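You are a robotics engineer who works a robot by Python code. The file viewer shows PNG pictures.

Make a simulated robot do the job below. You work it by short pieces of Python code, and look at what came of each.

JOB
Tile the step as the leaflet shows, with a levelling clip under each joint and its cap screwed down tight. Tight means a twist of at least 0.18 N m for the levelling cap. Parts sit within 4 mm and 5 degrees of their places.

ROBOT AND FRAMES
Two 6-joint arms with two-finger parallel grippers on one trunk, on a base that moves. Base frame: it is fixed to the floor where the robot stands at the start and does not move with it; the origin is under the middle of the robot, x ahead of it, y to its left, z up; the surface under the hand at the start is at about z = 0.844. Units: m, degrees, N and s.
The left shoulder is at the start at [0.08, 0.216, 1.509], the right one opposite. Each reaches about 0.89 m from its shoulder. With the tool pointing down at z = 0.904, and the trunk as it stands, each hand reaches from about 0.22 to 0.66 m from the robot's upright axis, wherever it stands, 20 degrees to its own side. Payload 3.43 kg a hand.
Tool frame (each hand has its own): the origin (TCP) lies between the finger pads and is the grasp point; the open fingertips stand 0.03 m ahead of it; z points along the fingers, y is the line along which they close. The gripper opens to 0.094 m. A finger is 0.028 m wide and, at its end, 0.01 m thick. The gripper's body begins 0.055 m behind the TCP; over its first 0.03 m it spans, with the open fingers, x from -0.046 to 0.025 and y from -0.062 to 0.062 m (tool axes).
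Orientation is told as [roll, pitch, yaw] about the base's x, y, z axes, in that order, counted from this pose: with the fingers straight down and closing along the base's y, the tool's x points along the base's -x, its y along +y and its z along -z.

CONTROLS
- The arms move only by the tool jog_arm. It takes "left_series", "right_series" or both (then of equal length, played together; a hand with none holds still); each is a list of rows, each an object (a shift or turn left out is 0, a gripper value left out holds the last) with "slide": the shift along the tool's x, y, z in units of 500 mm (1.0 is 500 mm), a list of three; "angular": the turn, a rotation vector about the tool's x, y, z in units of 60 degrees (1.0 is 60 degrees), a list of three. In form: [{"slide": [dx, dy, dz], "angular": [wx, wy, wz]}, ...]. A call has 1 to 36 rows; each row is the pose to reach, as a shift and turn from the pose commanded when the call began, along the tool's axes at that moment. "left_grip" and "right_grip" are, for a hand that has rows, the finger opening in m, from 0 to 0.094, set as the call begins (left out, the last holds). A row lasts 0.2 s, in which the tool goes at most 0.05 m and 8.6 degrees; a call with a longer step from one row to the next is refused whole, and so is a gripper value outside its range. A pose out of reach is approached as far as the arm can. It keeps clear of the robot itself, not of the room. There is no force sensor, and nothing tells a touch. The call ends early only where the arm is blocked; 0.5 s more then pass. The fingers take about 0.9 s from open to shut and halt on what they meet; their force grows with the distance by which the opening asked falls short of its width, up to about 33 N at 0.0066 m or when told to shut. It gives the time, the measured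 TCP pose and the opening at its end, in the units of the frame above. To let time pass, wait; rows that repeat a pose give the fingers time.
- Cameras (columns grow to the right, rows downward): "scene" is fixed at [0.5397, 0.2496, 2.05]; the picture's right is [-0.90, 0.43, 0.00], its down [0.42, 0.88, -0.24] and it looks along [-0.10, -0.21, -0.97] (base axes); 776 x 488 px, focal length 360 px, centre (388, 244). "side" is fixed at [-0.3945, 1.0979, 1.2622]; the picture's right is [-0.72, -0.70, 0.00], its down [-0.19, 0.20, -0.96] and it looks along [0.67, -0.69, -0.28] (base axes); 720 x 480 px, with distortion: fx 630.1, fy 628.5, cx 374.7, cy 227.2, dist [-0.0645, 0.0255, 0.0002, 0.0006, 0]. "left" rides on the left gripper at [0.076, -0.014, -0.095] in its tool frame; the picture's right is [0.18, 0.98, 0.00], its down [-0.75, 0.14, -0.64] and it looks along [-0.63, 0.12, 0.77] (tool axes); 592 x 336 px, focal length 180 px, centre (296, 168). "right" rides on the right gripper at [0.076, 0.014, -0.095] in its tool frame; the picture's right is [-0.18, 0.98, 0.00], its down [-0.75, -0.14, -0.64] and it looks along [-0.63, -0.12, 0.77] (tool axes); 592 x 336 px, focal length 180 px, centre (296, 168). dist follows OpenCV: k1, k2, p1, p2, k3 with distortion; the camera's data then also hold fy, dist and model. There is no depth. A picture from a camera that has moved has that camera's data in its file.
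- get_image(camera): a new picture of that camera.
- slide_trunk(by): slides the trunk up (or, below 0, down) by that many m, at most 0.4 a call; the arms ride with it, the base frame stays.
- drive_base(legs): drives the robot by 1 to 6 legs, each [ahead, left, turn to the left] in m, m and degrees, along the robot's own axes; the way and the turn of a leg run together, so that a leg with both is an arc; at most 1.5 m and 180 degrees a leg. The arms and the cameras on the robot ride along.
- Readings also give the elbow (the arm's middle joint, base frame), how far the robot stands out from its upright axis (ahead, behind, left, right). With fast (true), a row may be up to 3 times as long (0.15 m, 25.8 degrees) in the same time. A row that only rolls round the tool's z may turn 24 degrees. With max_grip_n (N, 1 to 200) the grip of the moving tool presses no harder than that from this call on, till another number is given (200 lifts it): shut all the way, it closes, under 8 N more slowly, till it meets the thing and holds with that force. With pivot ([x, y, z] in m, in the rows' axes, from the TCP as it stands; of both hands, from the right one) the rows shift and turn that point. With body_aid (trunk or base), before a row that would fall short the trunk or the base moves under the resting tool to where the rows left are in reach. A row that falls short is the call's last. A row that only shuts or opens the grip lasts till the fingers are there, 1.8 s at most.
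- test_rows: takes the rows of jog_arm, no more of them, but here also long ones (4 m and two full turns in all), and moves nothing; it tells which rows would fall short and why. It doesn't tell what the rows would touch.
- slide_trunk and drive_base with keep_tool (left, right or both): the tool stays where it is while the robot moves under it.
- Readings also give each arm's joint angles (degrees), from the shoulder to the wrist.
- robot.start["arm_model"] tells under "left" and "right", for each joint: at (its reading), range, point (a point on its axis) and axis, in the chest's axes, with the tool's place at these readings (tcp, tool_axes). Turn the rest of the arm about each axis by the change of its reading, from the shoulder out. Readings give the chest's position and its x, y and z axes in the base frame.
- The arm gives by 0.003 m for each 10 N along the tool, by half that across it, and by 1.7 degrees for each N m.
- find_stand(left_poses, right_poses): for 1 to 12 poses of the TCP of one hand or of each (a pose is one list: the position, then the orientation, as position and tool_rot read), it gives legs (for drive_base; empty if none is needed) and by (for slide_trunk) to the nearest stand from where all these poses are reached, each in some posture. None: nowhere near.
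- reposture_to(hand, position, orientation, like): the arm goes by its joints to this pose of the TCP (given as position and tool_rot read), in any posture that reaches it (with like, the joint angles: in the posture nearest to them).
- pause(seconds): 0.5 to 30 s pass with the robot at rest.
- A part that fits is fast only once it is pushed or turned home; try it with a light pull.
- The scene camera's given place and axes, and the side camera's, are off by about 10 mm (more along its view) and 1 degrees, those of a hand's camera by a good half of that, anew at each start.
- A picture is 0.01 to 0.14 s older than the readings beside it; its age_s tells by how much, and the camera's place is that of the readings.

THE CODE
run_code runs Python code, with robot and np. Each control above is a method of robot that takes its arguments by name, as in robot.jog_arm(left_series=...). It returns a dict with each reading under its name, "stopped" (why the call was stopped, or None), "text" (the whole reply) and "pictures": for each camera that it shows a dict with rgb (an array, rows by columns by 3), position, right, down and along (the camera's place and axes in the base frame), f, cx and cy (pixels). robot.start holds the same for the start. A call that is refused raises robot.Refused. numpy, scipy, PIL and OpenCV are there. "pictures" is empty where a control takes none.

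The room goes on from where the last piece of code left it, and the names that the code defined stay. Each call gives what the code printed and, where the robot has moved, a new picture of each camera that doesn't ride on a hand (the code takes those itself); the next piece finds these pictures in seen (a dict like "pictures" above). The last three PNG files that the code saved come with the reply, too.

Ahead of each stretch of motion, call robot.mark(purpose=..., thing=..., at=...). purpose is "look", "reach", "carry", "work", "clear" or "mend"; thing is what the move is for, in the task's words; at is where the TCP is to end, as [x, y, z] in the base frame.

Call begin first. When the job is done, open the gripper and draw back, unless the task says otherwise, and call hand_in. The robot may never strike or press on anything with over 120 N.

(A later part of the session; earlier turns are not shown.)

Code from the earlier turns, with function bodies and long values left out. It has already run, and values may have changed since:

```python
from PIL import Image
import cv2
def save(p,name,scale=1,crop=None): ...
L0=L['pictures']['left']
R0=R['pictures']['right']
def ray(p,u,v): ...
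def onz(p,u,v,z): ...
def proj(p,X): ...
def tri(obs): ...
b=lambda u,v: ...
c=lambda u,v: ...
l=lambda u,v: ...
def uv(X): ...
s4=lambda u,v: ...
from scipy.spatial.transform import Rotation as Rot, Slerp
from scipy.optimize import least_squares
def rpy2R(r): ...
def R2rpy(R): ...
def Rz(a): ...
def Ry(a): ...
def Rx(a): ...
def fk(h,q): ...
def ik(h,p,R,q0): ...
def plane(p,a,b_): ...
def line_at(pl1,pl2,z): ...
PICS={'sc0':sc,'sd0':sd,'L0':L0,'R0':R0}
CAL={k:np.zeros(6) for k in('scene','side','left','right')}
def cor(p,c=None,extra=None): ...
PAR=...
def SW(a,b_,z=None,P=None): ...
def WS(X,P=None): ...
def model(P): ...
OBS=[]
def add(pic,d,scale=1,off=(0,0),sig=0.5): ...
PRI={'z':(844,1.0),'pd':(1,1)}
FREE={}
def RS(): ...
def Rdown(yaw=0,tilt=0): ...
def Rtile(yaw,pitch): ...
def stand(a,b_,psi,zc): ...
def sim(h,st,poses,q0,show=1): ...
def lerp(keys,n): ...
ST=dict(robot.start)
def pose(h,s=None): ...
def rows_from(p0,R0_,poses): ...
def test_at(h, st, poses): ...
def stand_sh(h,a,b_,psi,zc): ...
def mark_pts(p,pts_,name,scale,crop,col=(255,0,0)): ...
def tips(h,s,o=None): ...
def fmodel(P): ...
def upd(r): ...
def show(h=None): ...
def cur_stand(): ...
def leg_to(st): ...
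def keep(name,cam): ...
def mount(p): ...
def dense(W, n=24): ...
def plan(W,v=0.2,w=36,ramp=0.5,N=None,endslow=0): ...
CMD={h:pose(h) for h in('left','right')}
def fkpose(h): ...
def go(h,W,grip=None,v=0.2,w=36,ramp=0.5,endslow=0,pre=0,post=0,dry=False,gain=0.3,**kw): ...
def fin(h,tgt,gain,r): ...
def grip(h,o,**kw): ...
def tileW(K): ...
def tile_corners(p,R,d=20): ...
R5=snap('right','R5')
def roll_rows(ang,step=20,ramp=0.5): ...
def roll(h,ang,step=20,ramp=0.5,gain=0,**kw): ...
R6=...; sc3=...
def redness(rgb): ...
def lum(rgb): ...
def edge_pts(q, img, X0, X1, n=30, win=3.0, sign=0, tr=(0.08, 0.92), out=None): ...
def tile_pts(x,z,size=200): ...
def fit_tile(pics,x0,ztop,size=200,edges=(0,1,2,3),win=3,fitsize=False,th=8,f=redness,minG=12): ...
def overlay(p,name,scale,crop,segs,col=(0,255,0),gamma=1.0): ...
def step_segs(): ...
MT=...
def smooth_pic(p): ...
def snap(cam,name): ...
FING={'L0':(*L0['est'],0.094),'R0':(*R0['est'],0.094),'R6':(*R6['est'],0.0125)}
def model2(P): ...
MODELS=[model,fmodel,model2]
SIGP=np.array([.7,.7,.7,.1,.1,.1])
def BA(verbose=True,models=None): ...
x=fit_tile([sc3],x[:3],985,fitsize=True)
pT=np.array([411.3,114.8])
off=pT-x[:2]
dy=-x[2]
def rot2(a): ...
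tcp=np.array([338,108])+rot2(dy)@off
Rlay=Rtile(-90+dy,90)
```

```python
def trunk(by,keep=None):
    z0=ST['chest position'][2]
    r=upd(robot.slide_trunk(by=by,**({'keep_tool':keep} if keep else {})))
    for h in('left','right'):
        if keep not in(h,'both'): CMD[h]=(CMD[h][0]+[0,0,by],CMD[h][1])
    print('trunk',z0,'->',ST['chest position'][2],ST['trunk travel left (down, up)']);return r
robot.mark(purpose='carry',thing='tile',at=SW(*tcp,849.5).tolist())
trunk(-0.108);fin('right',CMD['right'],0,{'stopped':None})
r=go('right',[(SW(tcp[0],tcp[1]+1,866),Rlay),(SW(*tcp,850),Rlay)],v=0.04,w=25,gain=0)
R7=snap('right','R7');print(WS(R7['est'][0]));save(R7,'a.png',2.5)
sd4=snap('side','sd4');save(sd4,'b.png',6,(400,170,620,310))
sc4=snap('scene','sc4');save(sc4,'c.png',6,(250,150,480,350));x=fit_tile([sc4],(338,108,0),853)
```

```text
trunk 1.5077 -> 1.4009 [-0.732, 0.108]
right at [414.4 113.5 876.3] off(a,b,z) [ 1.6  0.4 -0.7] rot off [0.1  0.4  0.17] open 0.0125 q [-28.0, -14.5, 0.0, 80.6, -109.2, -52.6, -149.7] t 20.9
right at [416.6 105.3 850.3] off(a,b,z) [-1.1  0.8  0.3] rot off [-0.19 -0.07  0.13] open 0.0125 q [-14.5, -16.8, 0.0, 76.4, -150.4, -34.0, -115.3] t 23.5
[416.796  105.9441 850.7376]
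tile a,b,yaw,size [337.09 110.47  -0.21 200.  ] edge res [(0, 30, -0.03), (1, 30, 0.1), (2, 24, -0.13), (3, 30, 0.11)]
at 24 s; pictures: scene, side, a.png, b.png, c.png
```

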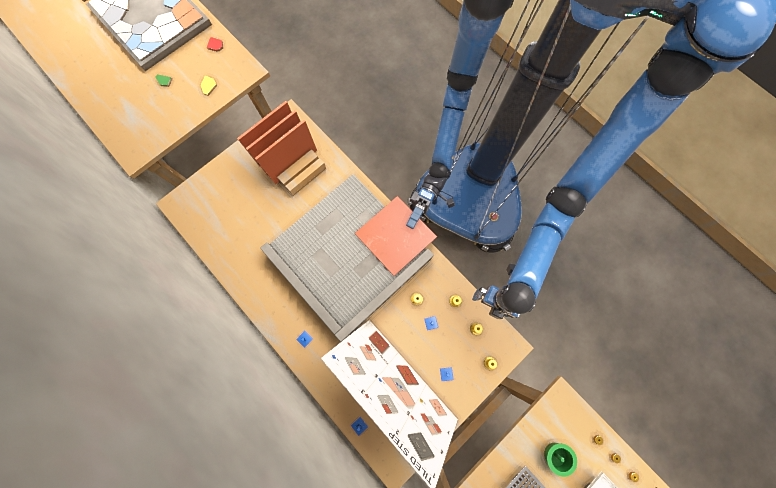

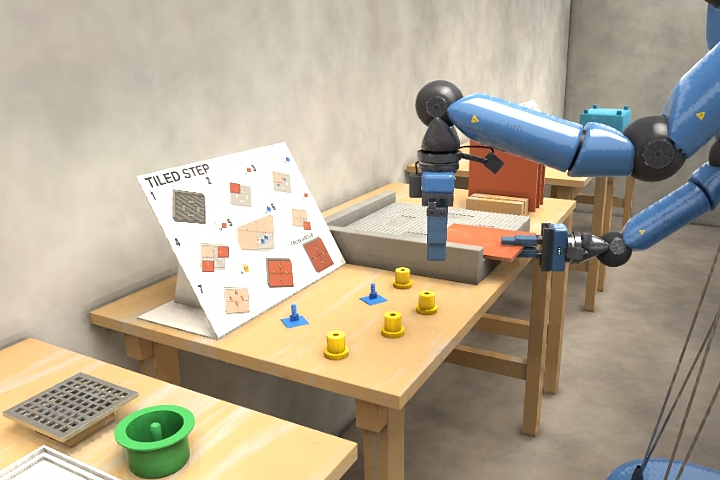

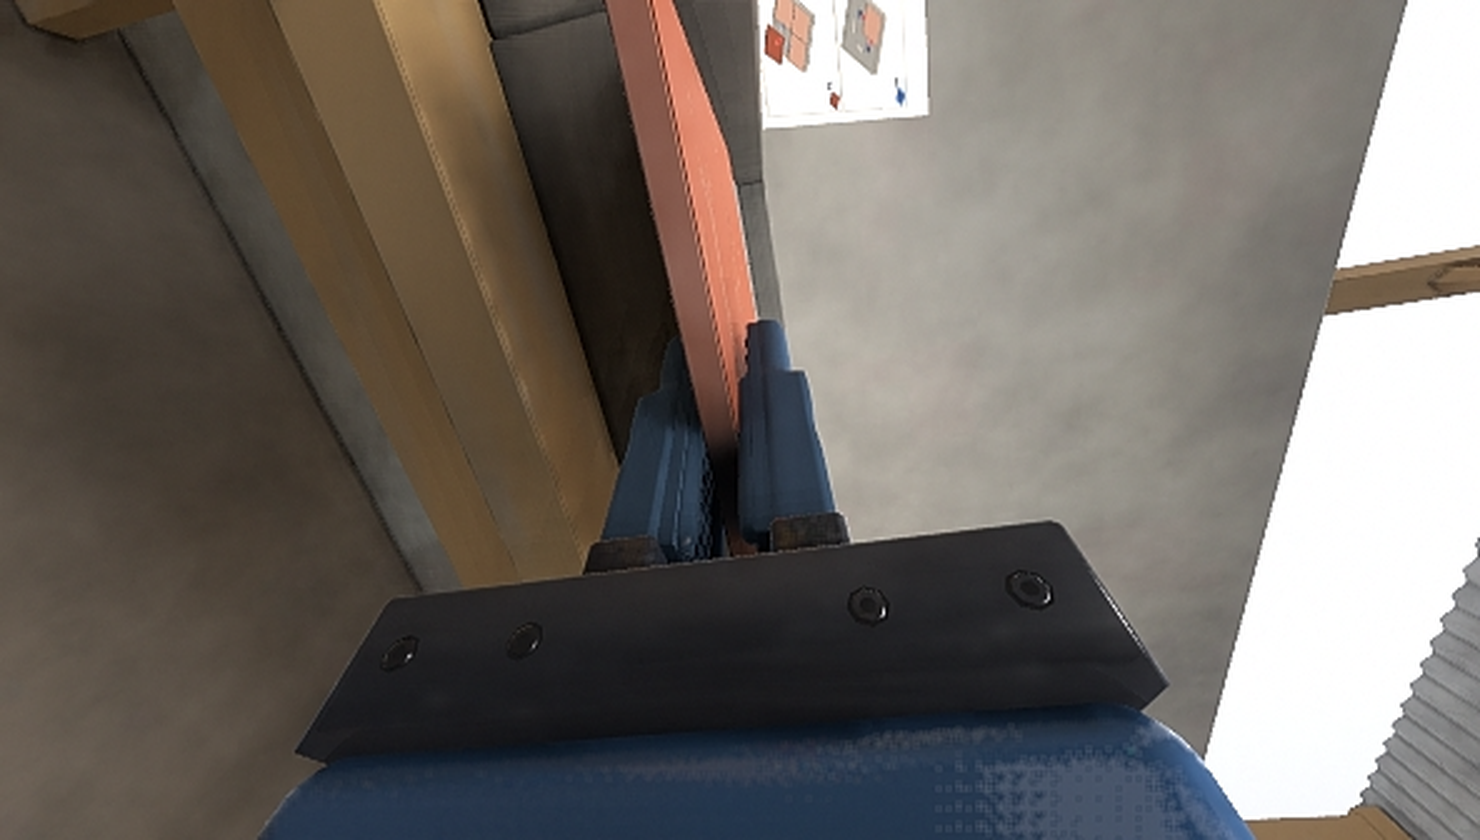

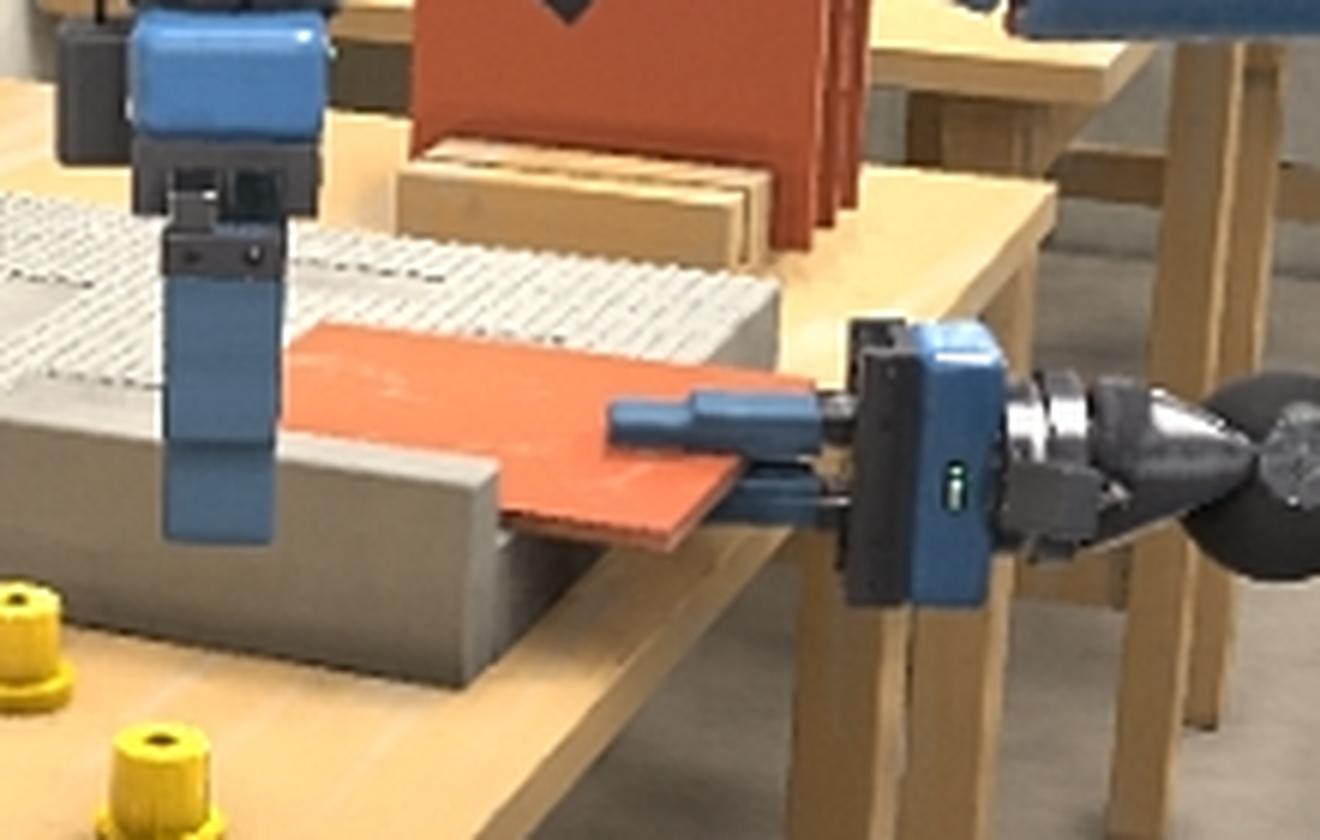

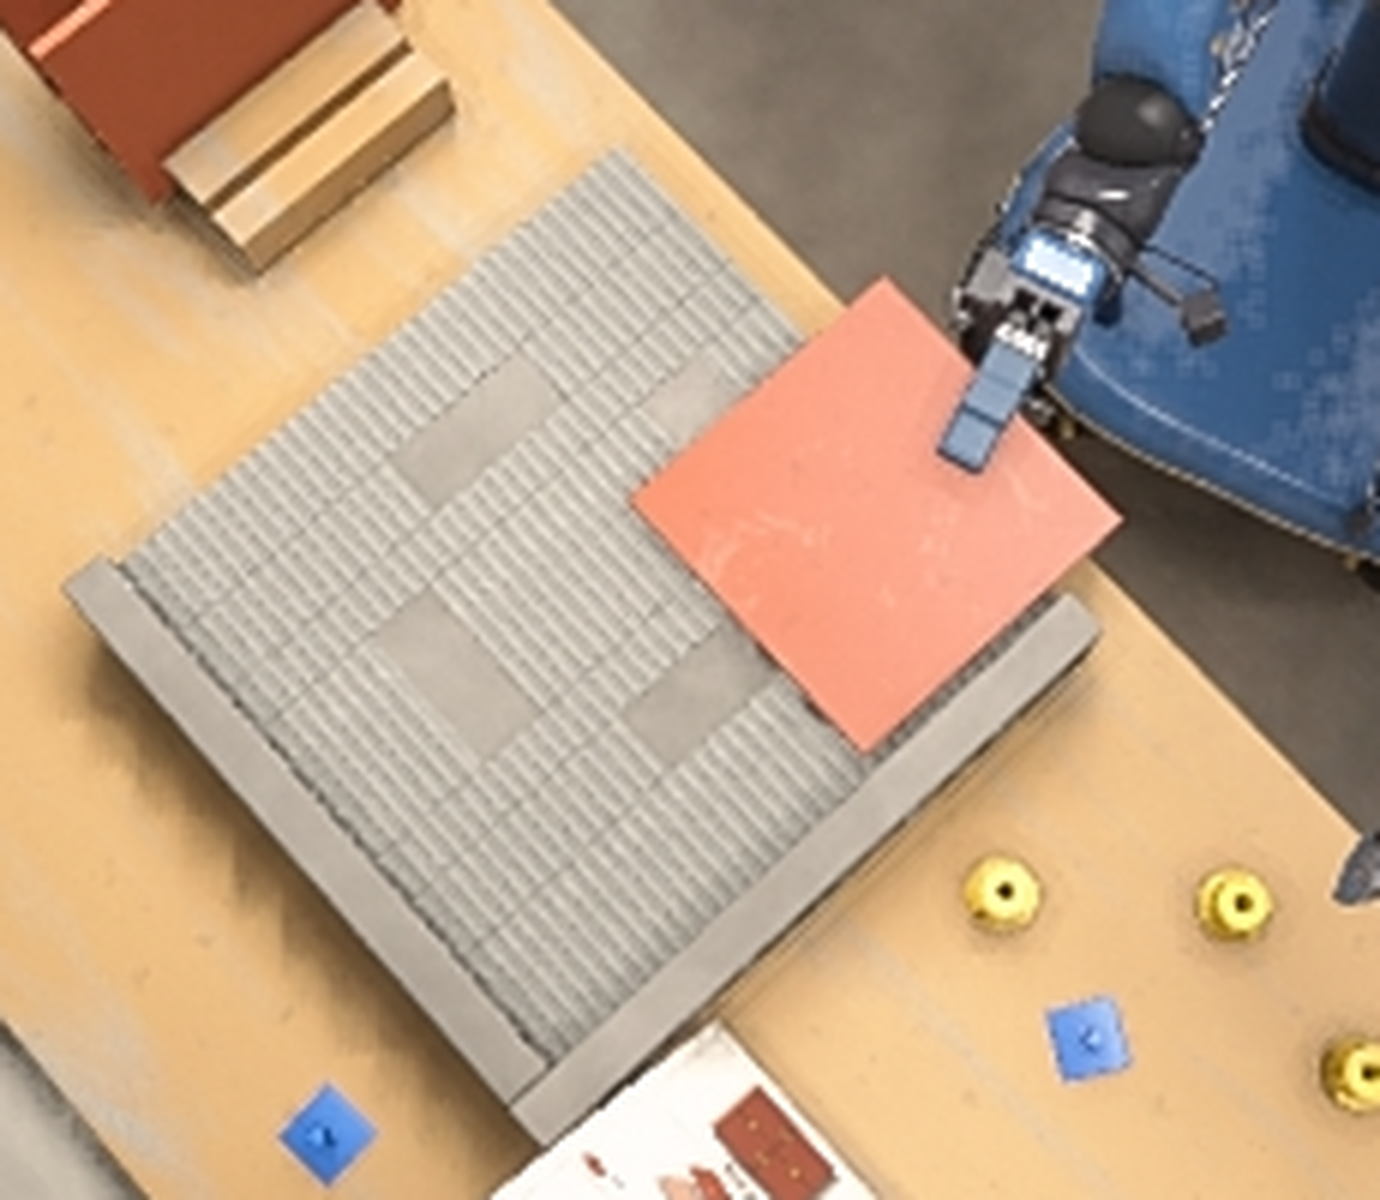

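```python
robot.mark(purpose='clear',thing='tile',at=(CMD['right'][0]-Rlay[:,2]*0.068).tolist())
r=go('right',[(CMD['right'][0]-Rlay[:,2]*0.068,Rlay)],grip=0.034,pre=3,v=0.15,ramp=0.4)
def fing_pts(p,R,o):
    return np.array([WS(p+R@np.array([x_,sy*(o/2+t),z_])) for x_ in(-.014,.014) for sy in(-1,1) for t,z_ in((0,.03),(.01,.03),(.017,.005),(.017,-.05))])
W=[(SW(475,112,879),Rdown(180))]
ps=go('right',W,dry=True,w=40)
Q=sim('right',cur_stand(),ps,ST['right_joint angles'],3)
for p,R in ps[::2]: F=fing_pts(p,R,0.094);print(F[:,0].min().round(),F[:,2].min().round(),end=' | ')
```

```text
right at [483.4 127.7 849.7] off(a,b,z) [ 1.4  1.1 -0.3] rot off [-0.19 -0.07  0.03] open 0.0345 q [-23.7, -25.4, 0.0, 81.7, -139.6, -41.2, -122.7] t 26.4
19 rows every row is in reach
0 [482. 127. 850.] [ -25.  -25.   82. -136.  -42. -125.] err 0.0 elb [-0.03 -0.27  1.06] wr [ 0.19 -0.16  0.85]
3 [481. 125. 855.] [ -38.  -25.   91.  -95.  -51. -146.] err 0.0 elb [-0.01 -0.29  1.06] wr [ 0.2  -0.12  0.9 ]
6 [480. 122. 860.] [ -40.  -22.  100.  -66.  -63. -156.] err 0.0 elb [ 0.   -0.28  1.05] wr [ 0.24 -0.09  0.95]
9 [478. 119. 865.] [ -34.  -17.  107.  -45.  -75. -160.] err 0.0 elb [ 0.02 -0.26  1.04] wr [ 0.28 -0.08  1.01]
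12 [477. 116. 871.] [ -26.  -12.  110.  -27.  -88. -160.] err 0.0 elb [ 0.05 -0.23  1.04] wr [ 0.33 -0.09  1.05]
15 [476. 114. 876.] [ -16.   -6.  110.  -10. -100. -155.] err 0.0 elb [ 0.08 -0.22  1.04] wr [ 0.38 -0.13  1.08]
18 [475. 112. 879.] [ -10.   -3.  108.    0. -105. -150.] err 0.0 elb [ 0.1  -0.21  1.04] wr [ 0.41 -0.16  1.08]
449.0 786.0 | 442.0 788.0 | 436.0 792.0 | 428.0 795.0 | 426.0 801.0 | 427.0 809.0 | 433.0 819.0 | 443.0 831.0 | 456.0 844.0 | 461.0 849.0 |
at 26 s; pictures: scene, side
```

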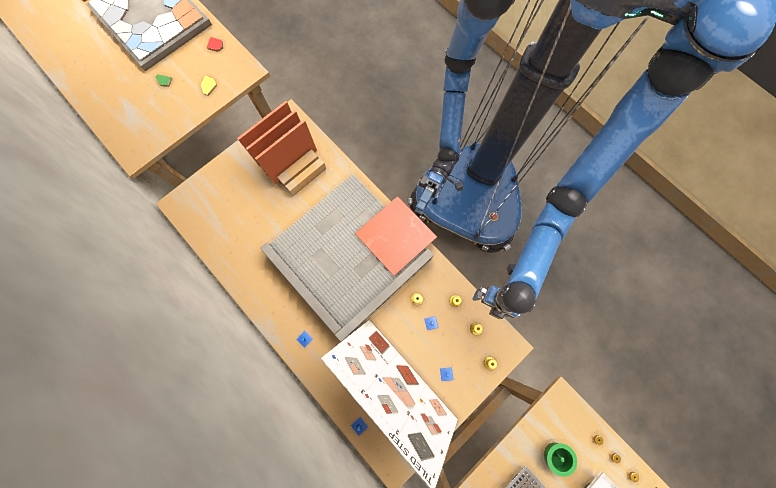

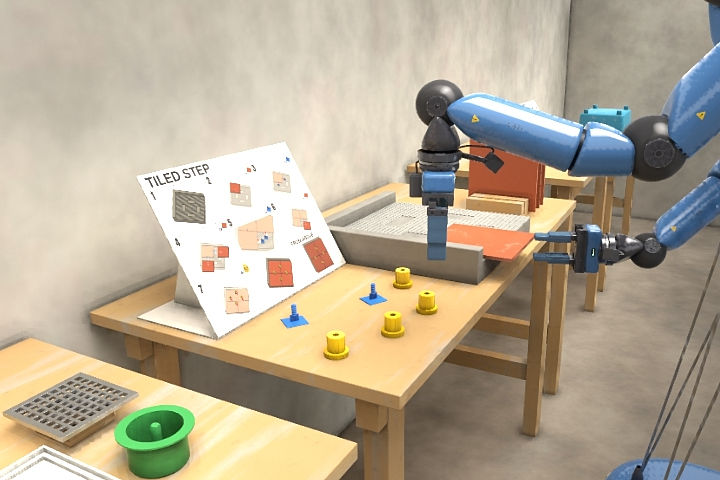

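```python
def slerpR(A,B,t): return A@Rot.from_rotvec(Rot.from_matrix(A.T@B).as_rotvec()*t).as_matrix()
W=[(SW(515,120,868),slerpR(CMD['right'][1],Rdown(180),0.45)),(SW(466,111,879),Rdown(180))]
ps=go('right',W,dry=True,w=40)
mins=[fing_pts(p,R,0.094)[:,0].min().round() for p,R in ps];print(mins)
if min(mins)>443:
    robot.mark(purpose='reach',thing='tile',at=SW(451,111,879).tolist())
    r=go('right',W,grip=0.094,w=40,gain=0.4)
    R8=snap('right','R8');print(WS(R8['est'][0]));save(R8,'a.png',2.5)
    sd5=snap('side','sd5');save(sd5,'b.png',6,(400,170,620,310))
    sc5=snap('scene','sc5');x=fit_tile([sc5],(338,108,0),854,edges=(0,1,3))
```

```text
19 rows every row is in reach
[np.float64(449.0), np.float64(449.0), np.float64(450.0), np.float64(452.0), np.float64(454.0), np.float64(454.0), np.float64(453.0), np.float64(452.0), np.float64(451.0), np.float64(450.0), np.float64(450.0), np.float64(449.0), np.float64(448.0), np.float64(447.0), np.float64(448.0), np.float64(449.0), np.float64(450.0), np.float64(452.0), np.float64(452.0)]
right at [464.9 110.7 878.7] off(a,b,z) [-1.1 -0.3 -0.3] rot off [ 0.1   0.2  -0.02] open 0.0939 q [-8.8, -1.6, 0.0, 106.7, 0.1, -105.0, -150.6] t 30.5
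[464.3636 111.0734 879.0597]
tile a,b,yaw,size [336.72 109.96  -0.28 200.  ] edge res [(0, 30, 0.03), (1, 30, 0.47), (3, 30, 0.65)]
at 31 s; pictures: scene, side, a.png, b.png
```

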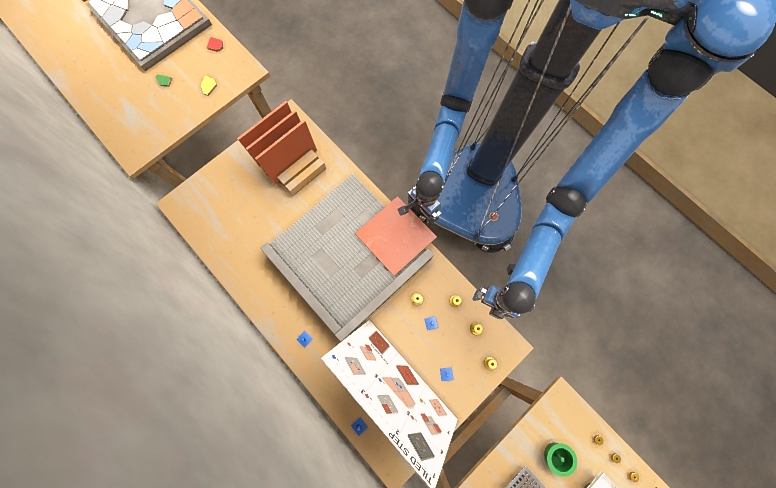

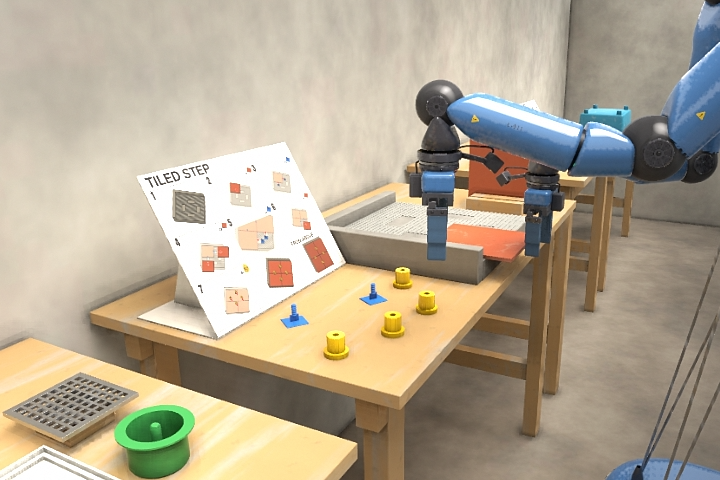

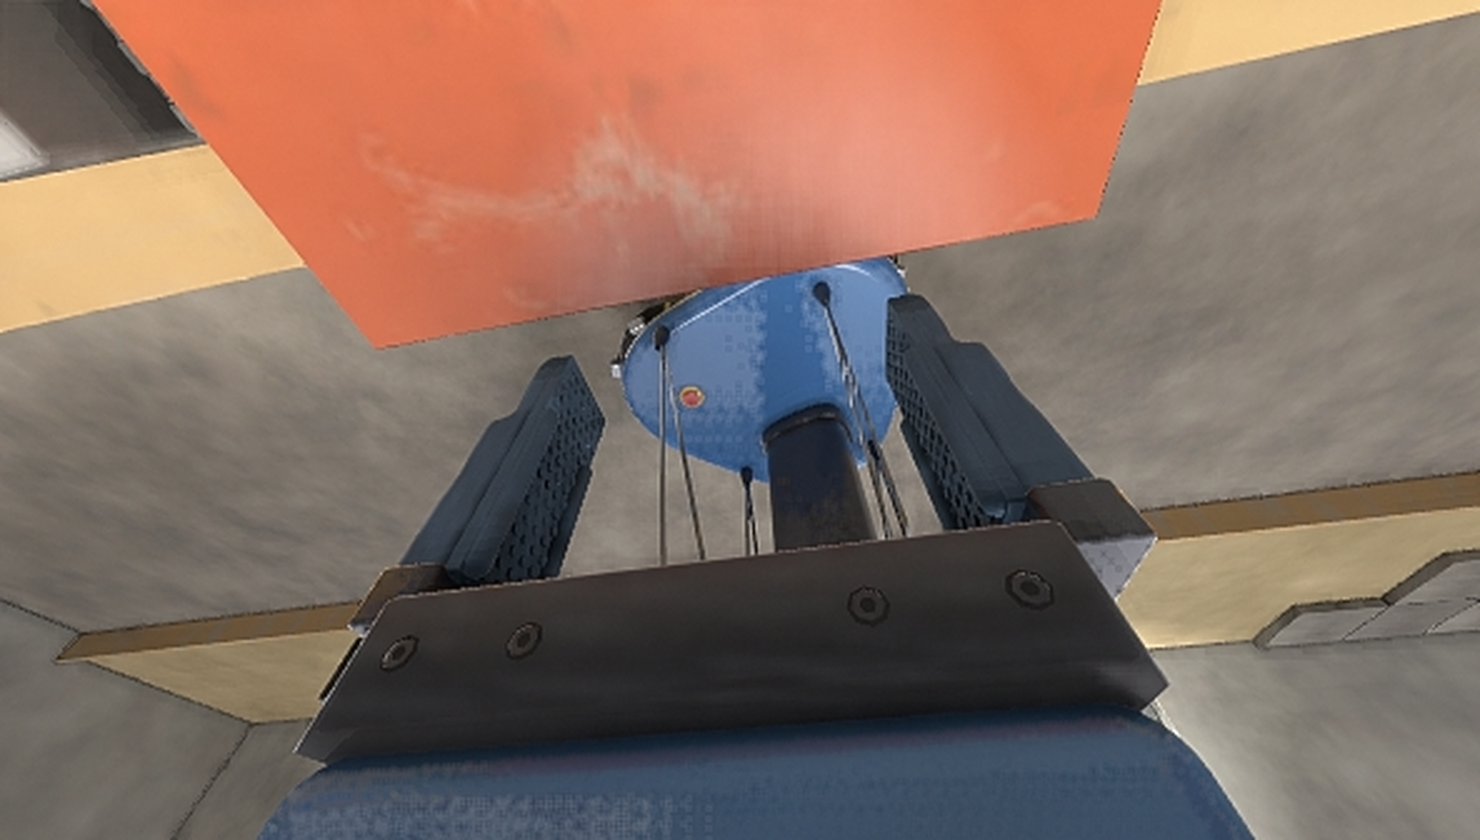

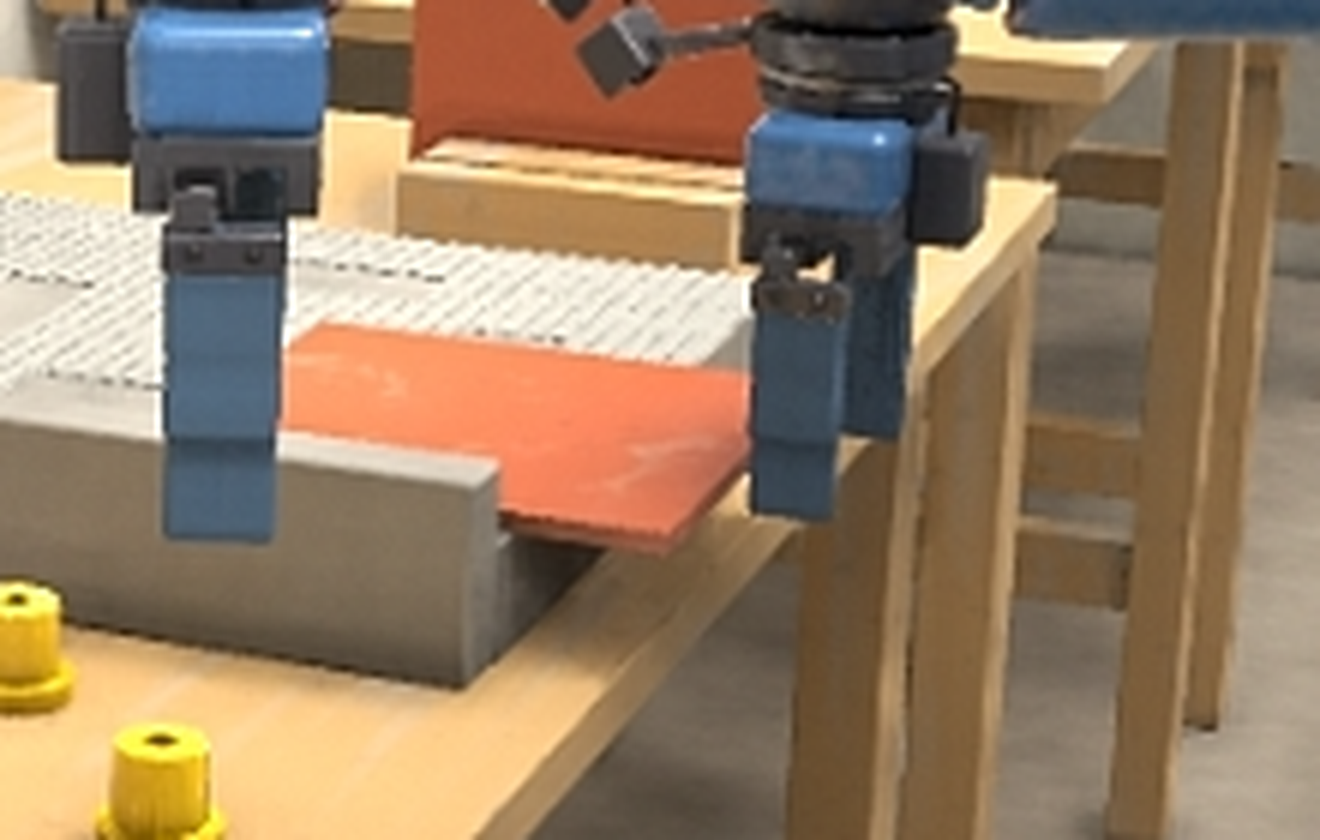

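```python
for z in(851,853,855):
    A_=[WS(onz(cor(R8),u/2.5,v/2.5,z/1000)) for u,v in((375,349),(1097,216))];print(z,np.round(A_,1),np.linalg.norm(A_[0]-A_[1]))
    fit_tile([R8],(337,110,0),z,edges=(1,2,3),fitsize=True,win=5)
for z in(851,853,855): fit_tile([sd5],(337,110,0),z,edges=(1,2,3),fitsize=False,win=3)
print(WS(CMD['right'][0]))
```

```text
851 [[436.8   6.9 851. ]
 [437.6 209.4 851. ]] 202.5460053897795
tile a,b,yaw,size [336.35 108.65  -0.32 202.25] edge res [(1, 5, 0.01), (2, 29, 0.01), (3, 11, -0.0)]
853 [[436.    8.9 853. ]
 [436.7 208.  853. ]] 199.11778030860913
tile a,b,yaw,size [337.23 108.97  -0.33 198.82] edge res [(1, 5, 0.01), (2, 29, 0.0), (3, 11, -0.0)]
855 [[435.1  11.  855. ]
 [435.9 206.6 855. ]] 195.68955522743863
tile a,b,yaw,size [336.26 111.12  -0.31 199.07] edge res [(2, 29, -0.0), (3, 11, 0.0)]
tile a,b,yaw,size [329.07 117.75  -0.17 200.  ] edge res [(1, 29, -0.01), (2, 21, 0.04), (3, 1, 0.74)]
tile a,b,yaw,size [330.71 110.97  -0.29 200.  ] edge res [(1, 29, 0.08), (2, 21, 0.03), (3, 1, 1.97)]
tile a,b,yaw,size [332.15 103.8   -0.12 200.  ] edge res [(1, 29, 0.04), (2, 21, -0.04), (3, 1, 3.76)]
[465.5584 110.8987 878.88  ]
at 31 s; pictures: none, as the robot has not moved
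```

```python
robot.mark(purpose='work',thing='tile',at=SW(213,100,877.7).tolist())
r=go('right',[(SW(452,109.5,877.7),Rdown(180)),(SW(234,102.5,877.7),Rdown(180))],v=0.075,ramp=0.6,gain=0)
R9=snap('right','R9');print(WS(R9['est'][0]));overlay(R9,'a.png',2.5,(0,0,592,336),step_segs())
sc6=snap('scene','sc6');x=fit_tile([sc6],(121,102,0),852.5,edges=(0,1,3));x=fit_tile([R9],(121,102,0),852.5,edges=(1,2,3),fitsize=True,win=5)
save(sc6,'b.png',6,(250,150,480,350))
```

```text
right at [234.8 102.1 877.5] off(a,b,z) [ 0.8 -0.4 -0.2] rot off [-0.1   0.3   0.08] open 0.0939 q [2.0, 36.0, 0.0, 52.3, 0.0, -88.5, -161.4] t 34.6
[233.9574 102.5314 878.4179]
tile a,b,yaw,size [120.28 103.23   0.11 200.  ] edge res [(0, 30, 0.03), (1, 30, 0.71), (3, 30, 0.8)]
tile a,b,yaw,size [120.25 102.68   0.12 200.22] edge res [(1, 7, -0.0), (2, 30, -0.0), (3, 13, 0.01)]
at 35 s; pictures: scene, side, a.png, b.png
```

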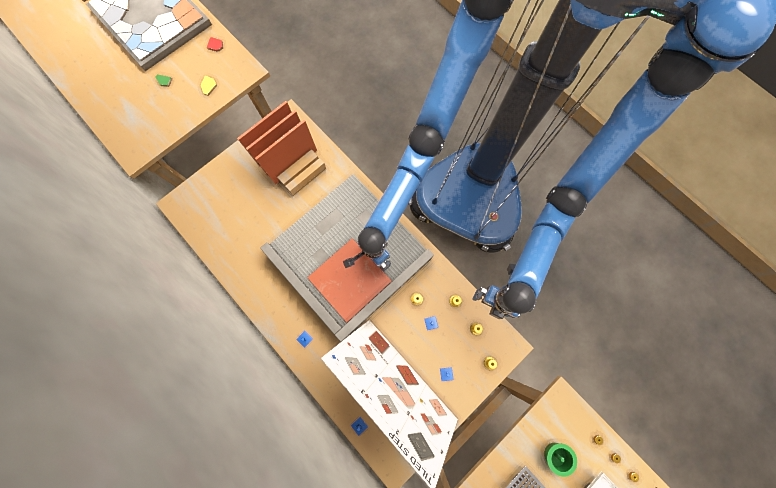

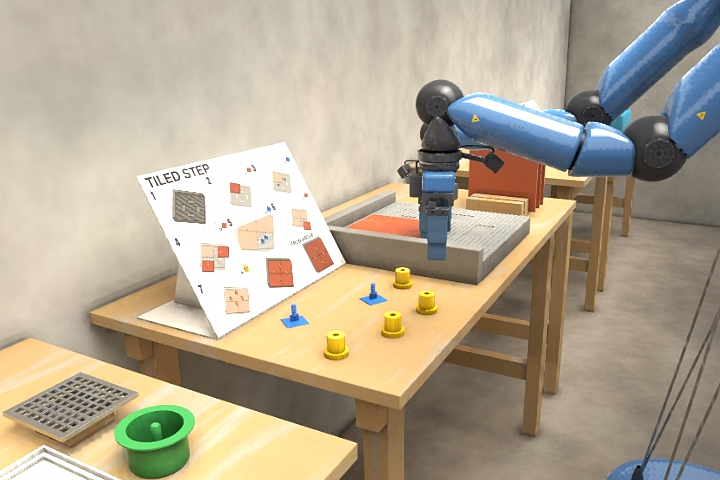

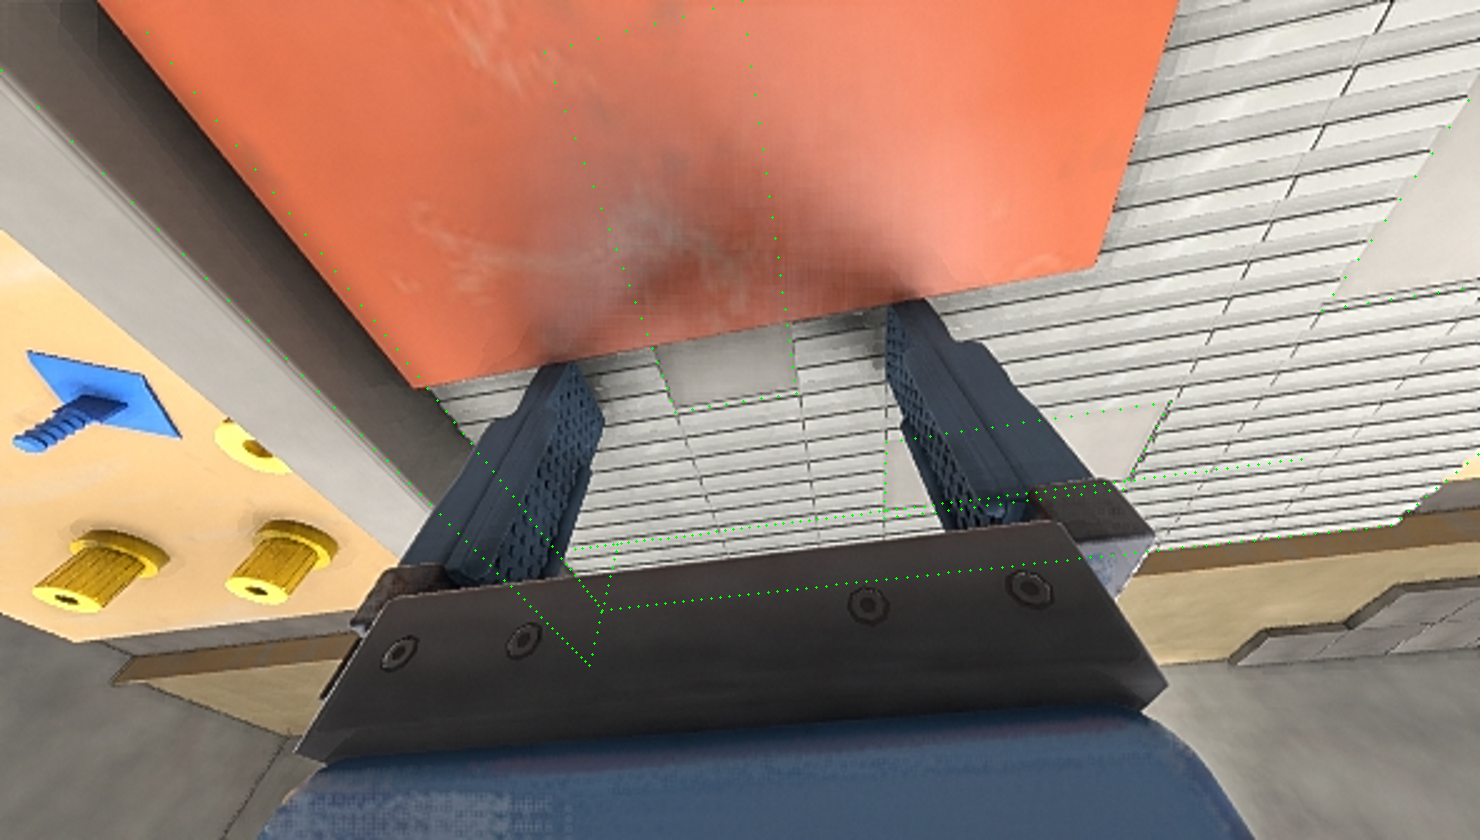

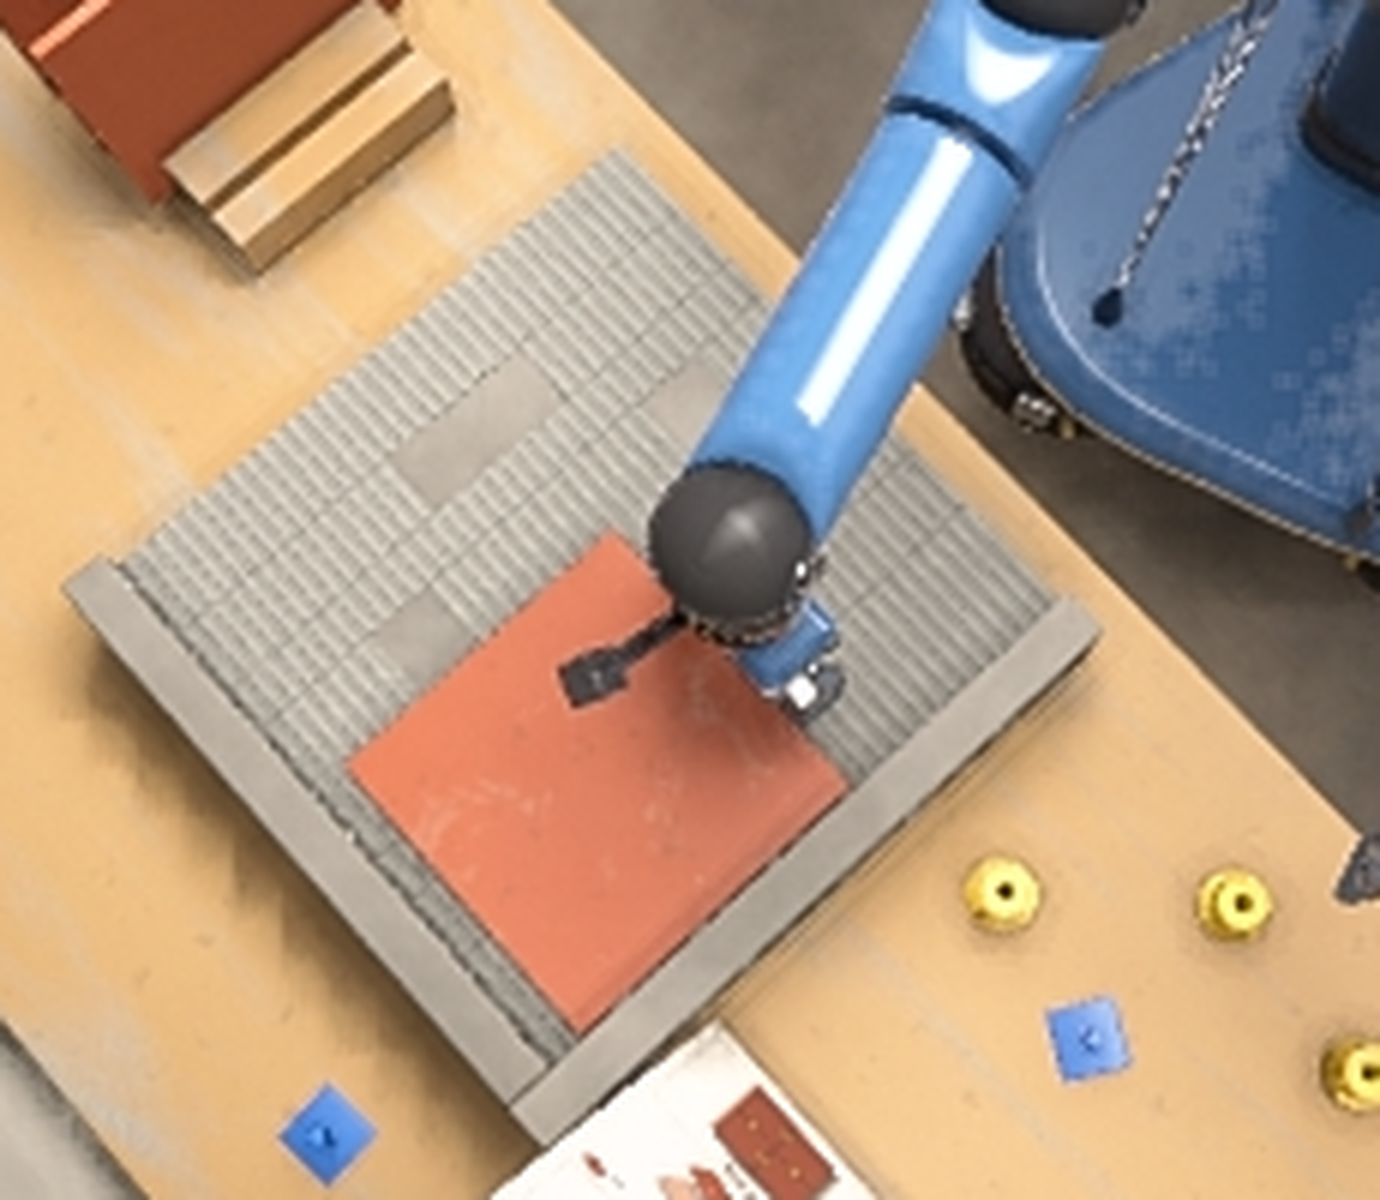

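```python
r=go('right',[(SW(218,99.3,877.7),Rdown(180)),(SW(212,99.0,877.7),Rdown(180))],v=0.025,ramp=0.4,gain=0)
R10=snap('right','R10');print(WS(R10['est'][0]));overlay(R10,'a.png',2.5,(0,0,592,336),step_segs())
sc7=snap('scene','sc7');x=fit_tile([sc7],(100,100,0),852.5,edges=(0,1,3));x=fit_tile([R10],(100,100,0),852.5,edges=(1,2,3),fitsize=True,win=5)
save(sc7,'b.png',8,(280,220,420,350));save(R10,'c.png',10,(0,120,140,260))
```

```text
right at [213.5  99.3 878.7] off(a,b,z) [1.5 0.3 1. ] rot off [-0.1   0.2   0.08] open 0.0939 q [2.5, 41.9, 0.0, 41.7, -0.1, -83.7, -161.8] t 36.2
[212.3102  99.5106 878.7613]
tile a,b,yaw,size [ 99.17 102.12  -0.   200.  ] edge res [(0, 30, -0.02), (1, 30, 0.45), (3, 30, 1.16)]
tile a,b,yaw,size [ 98.38 100.67   0.08 201.1 ] edge res [(1, 7, -0.0), (2, 30, -0.0), (3, 13, -0.0)]
at 36 s; pictures: scene, side, a.png, b.png, c.png
```

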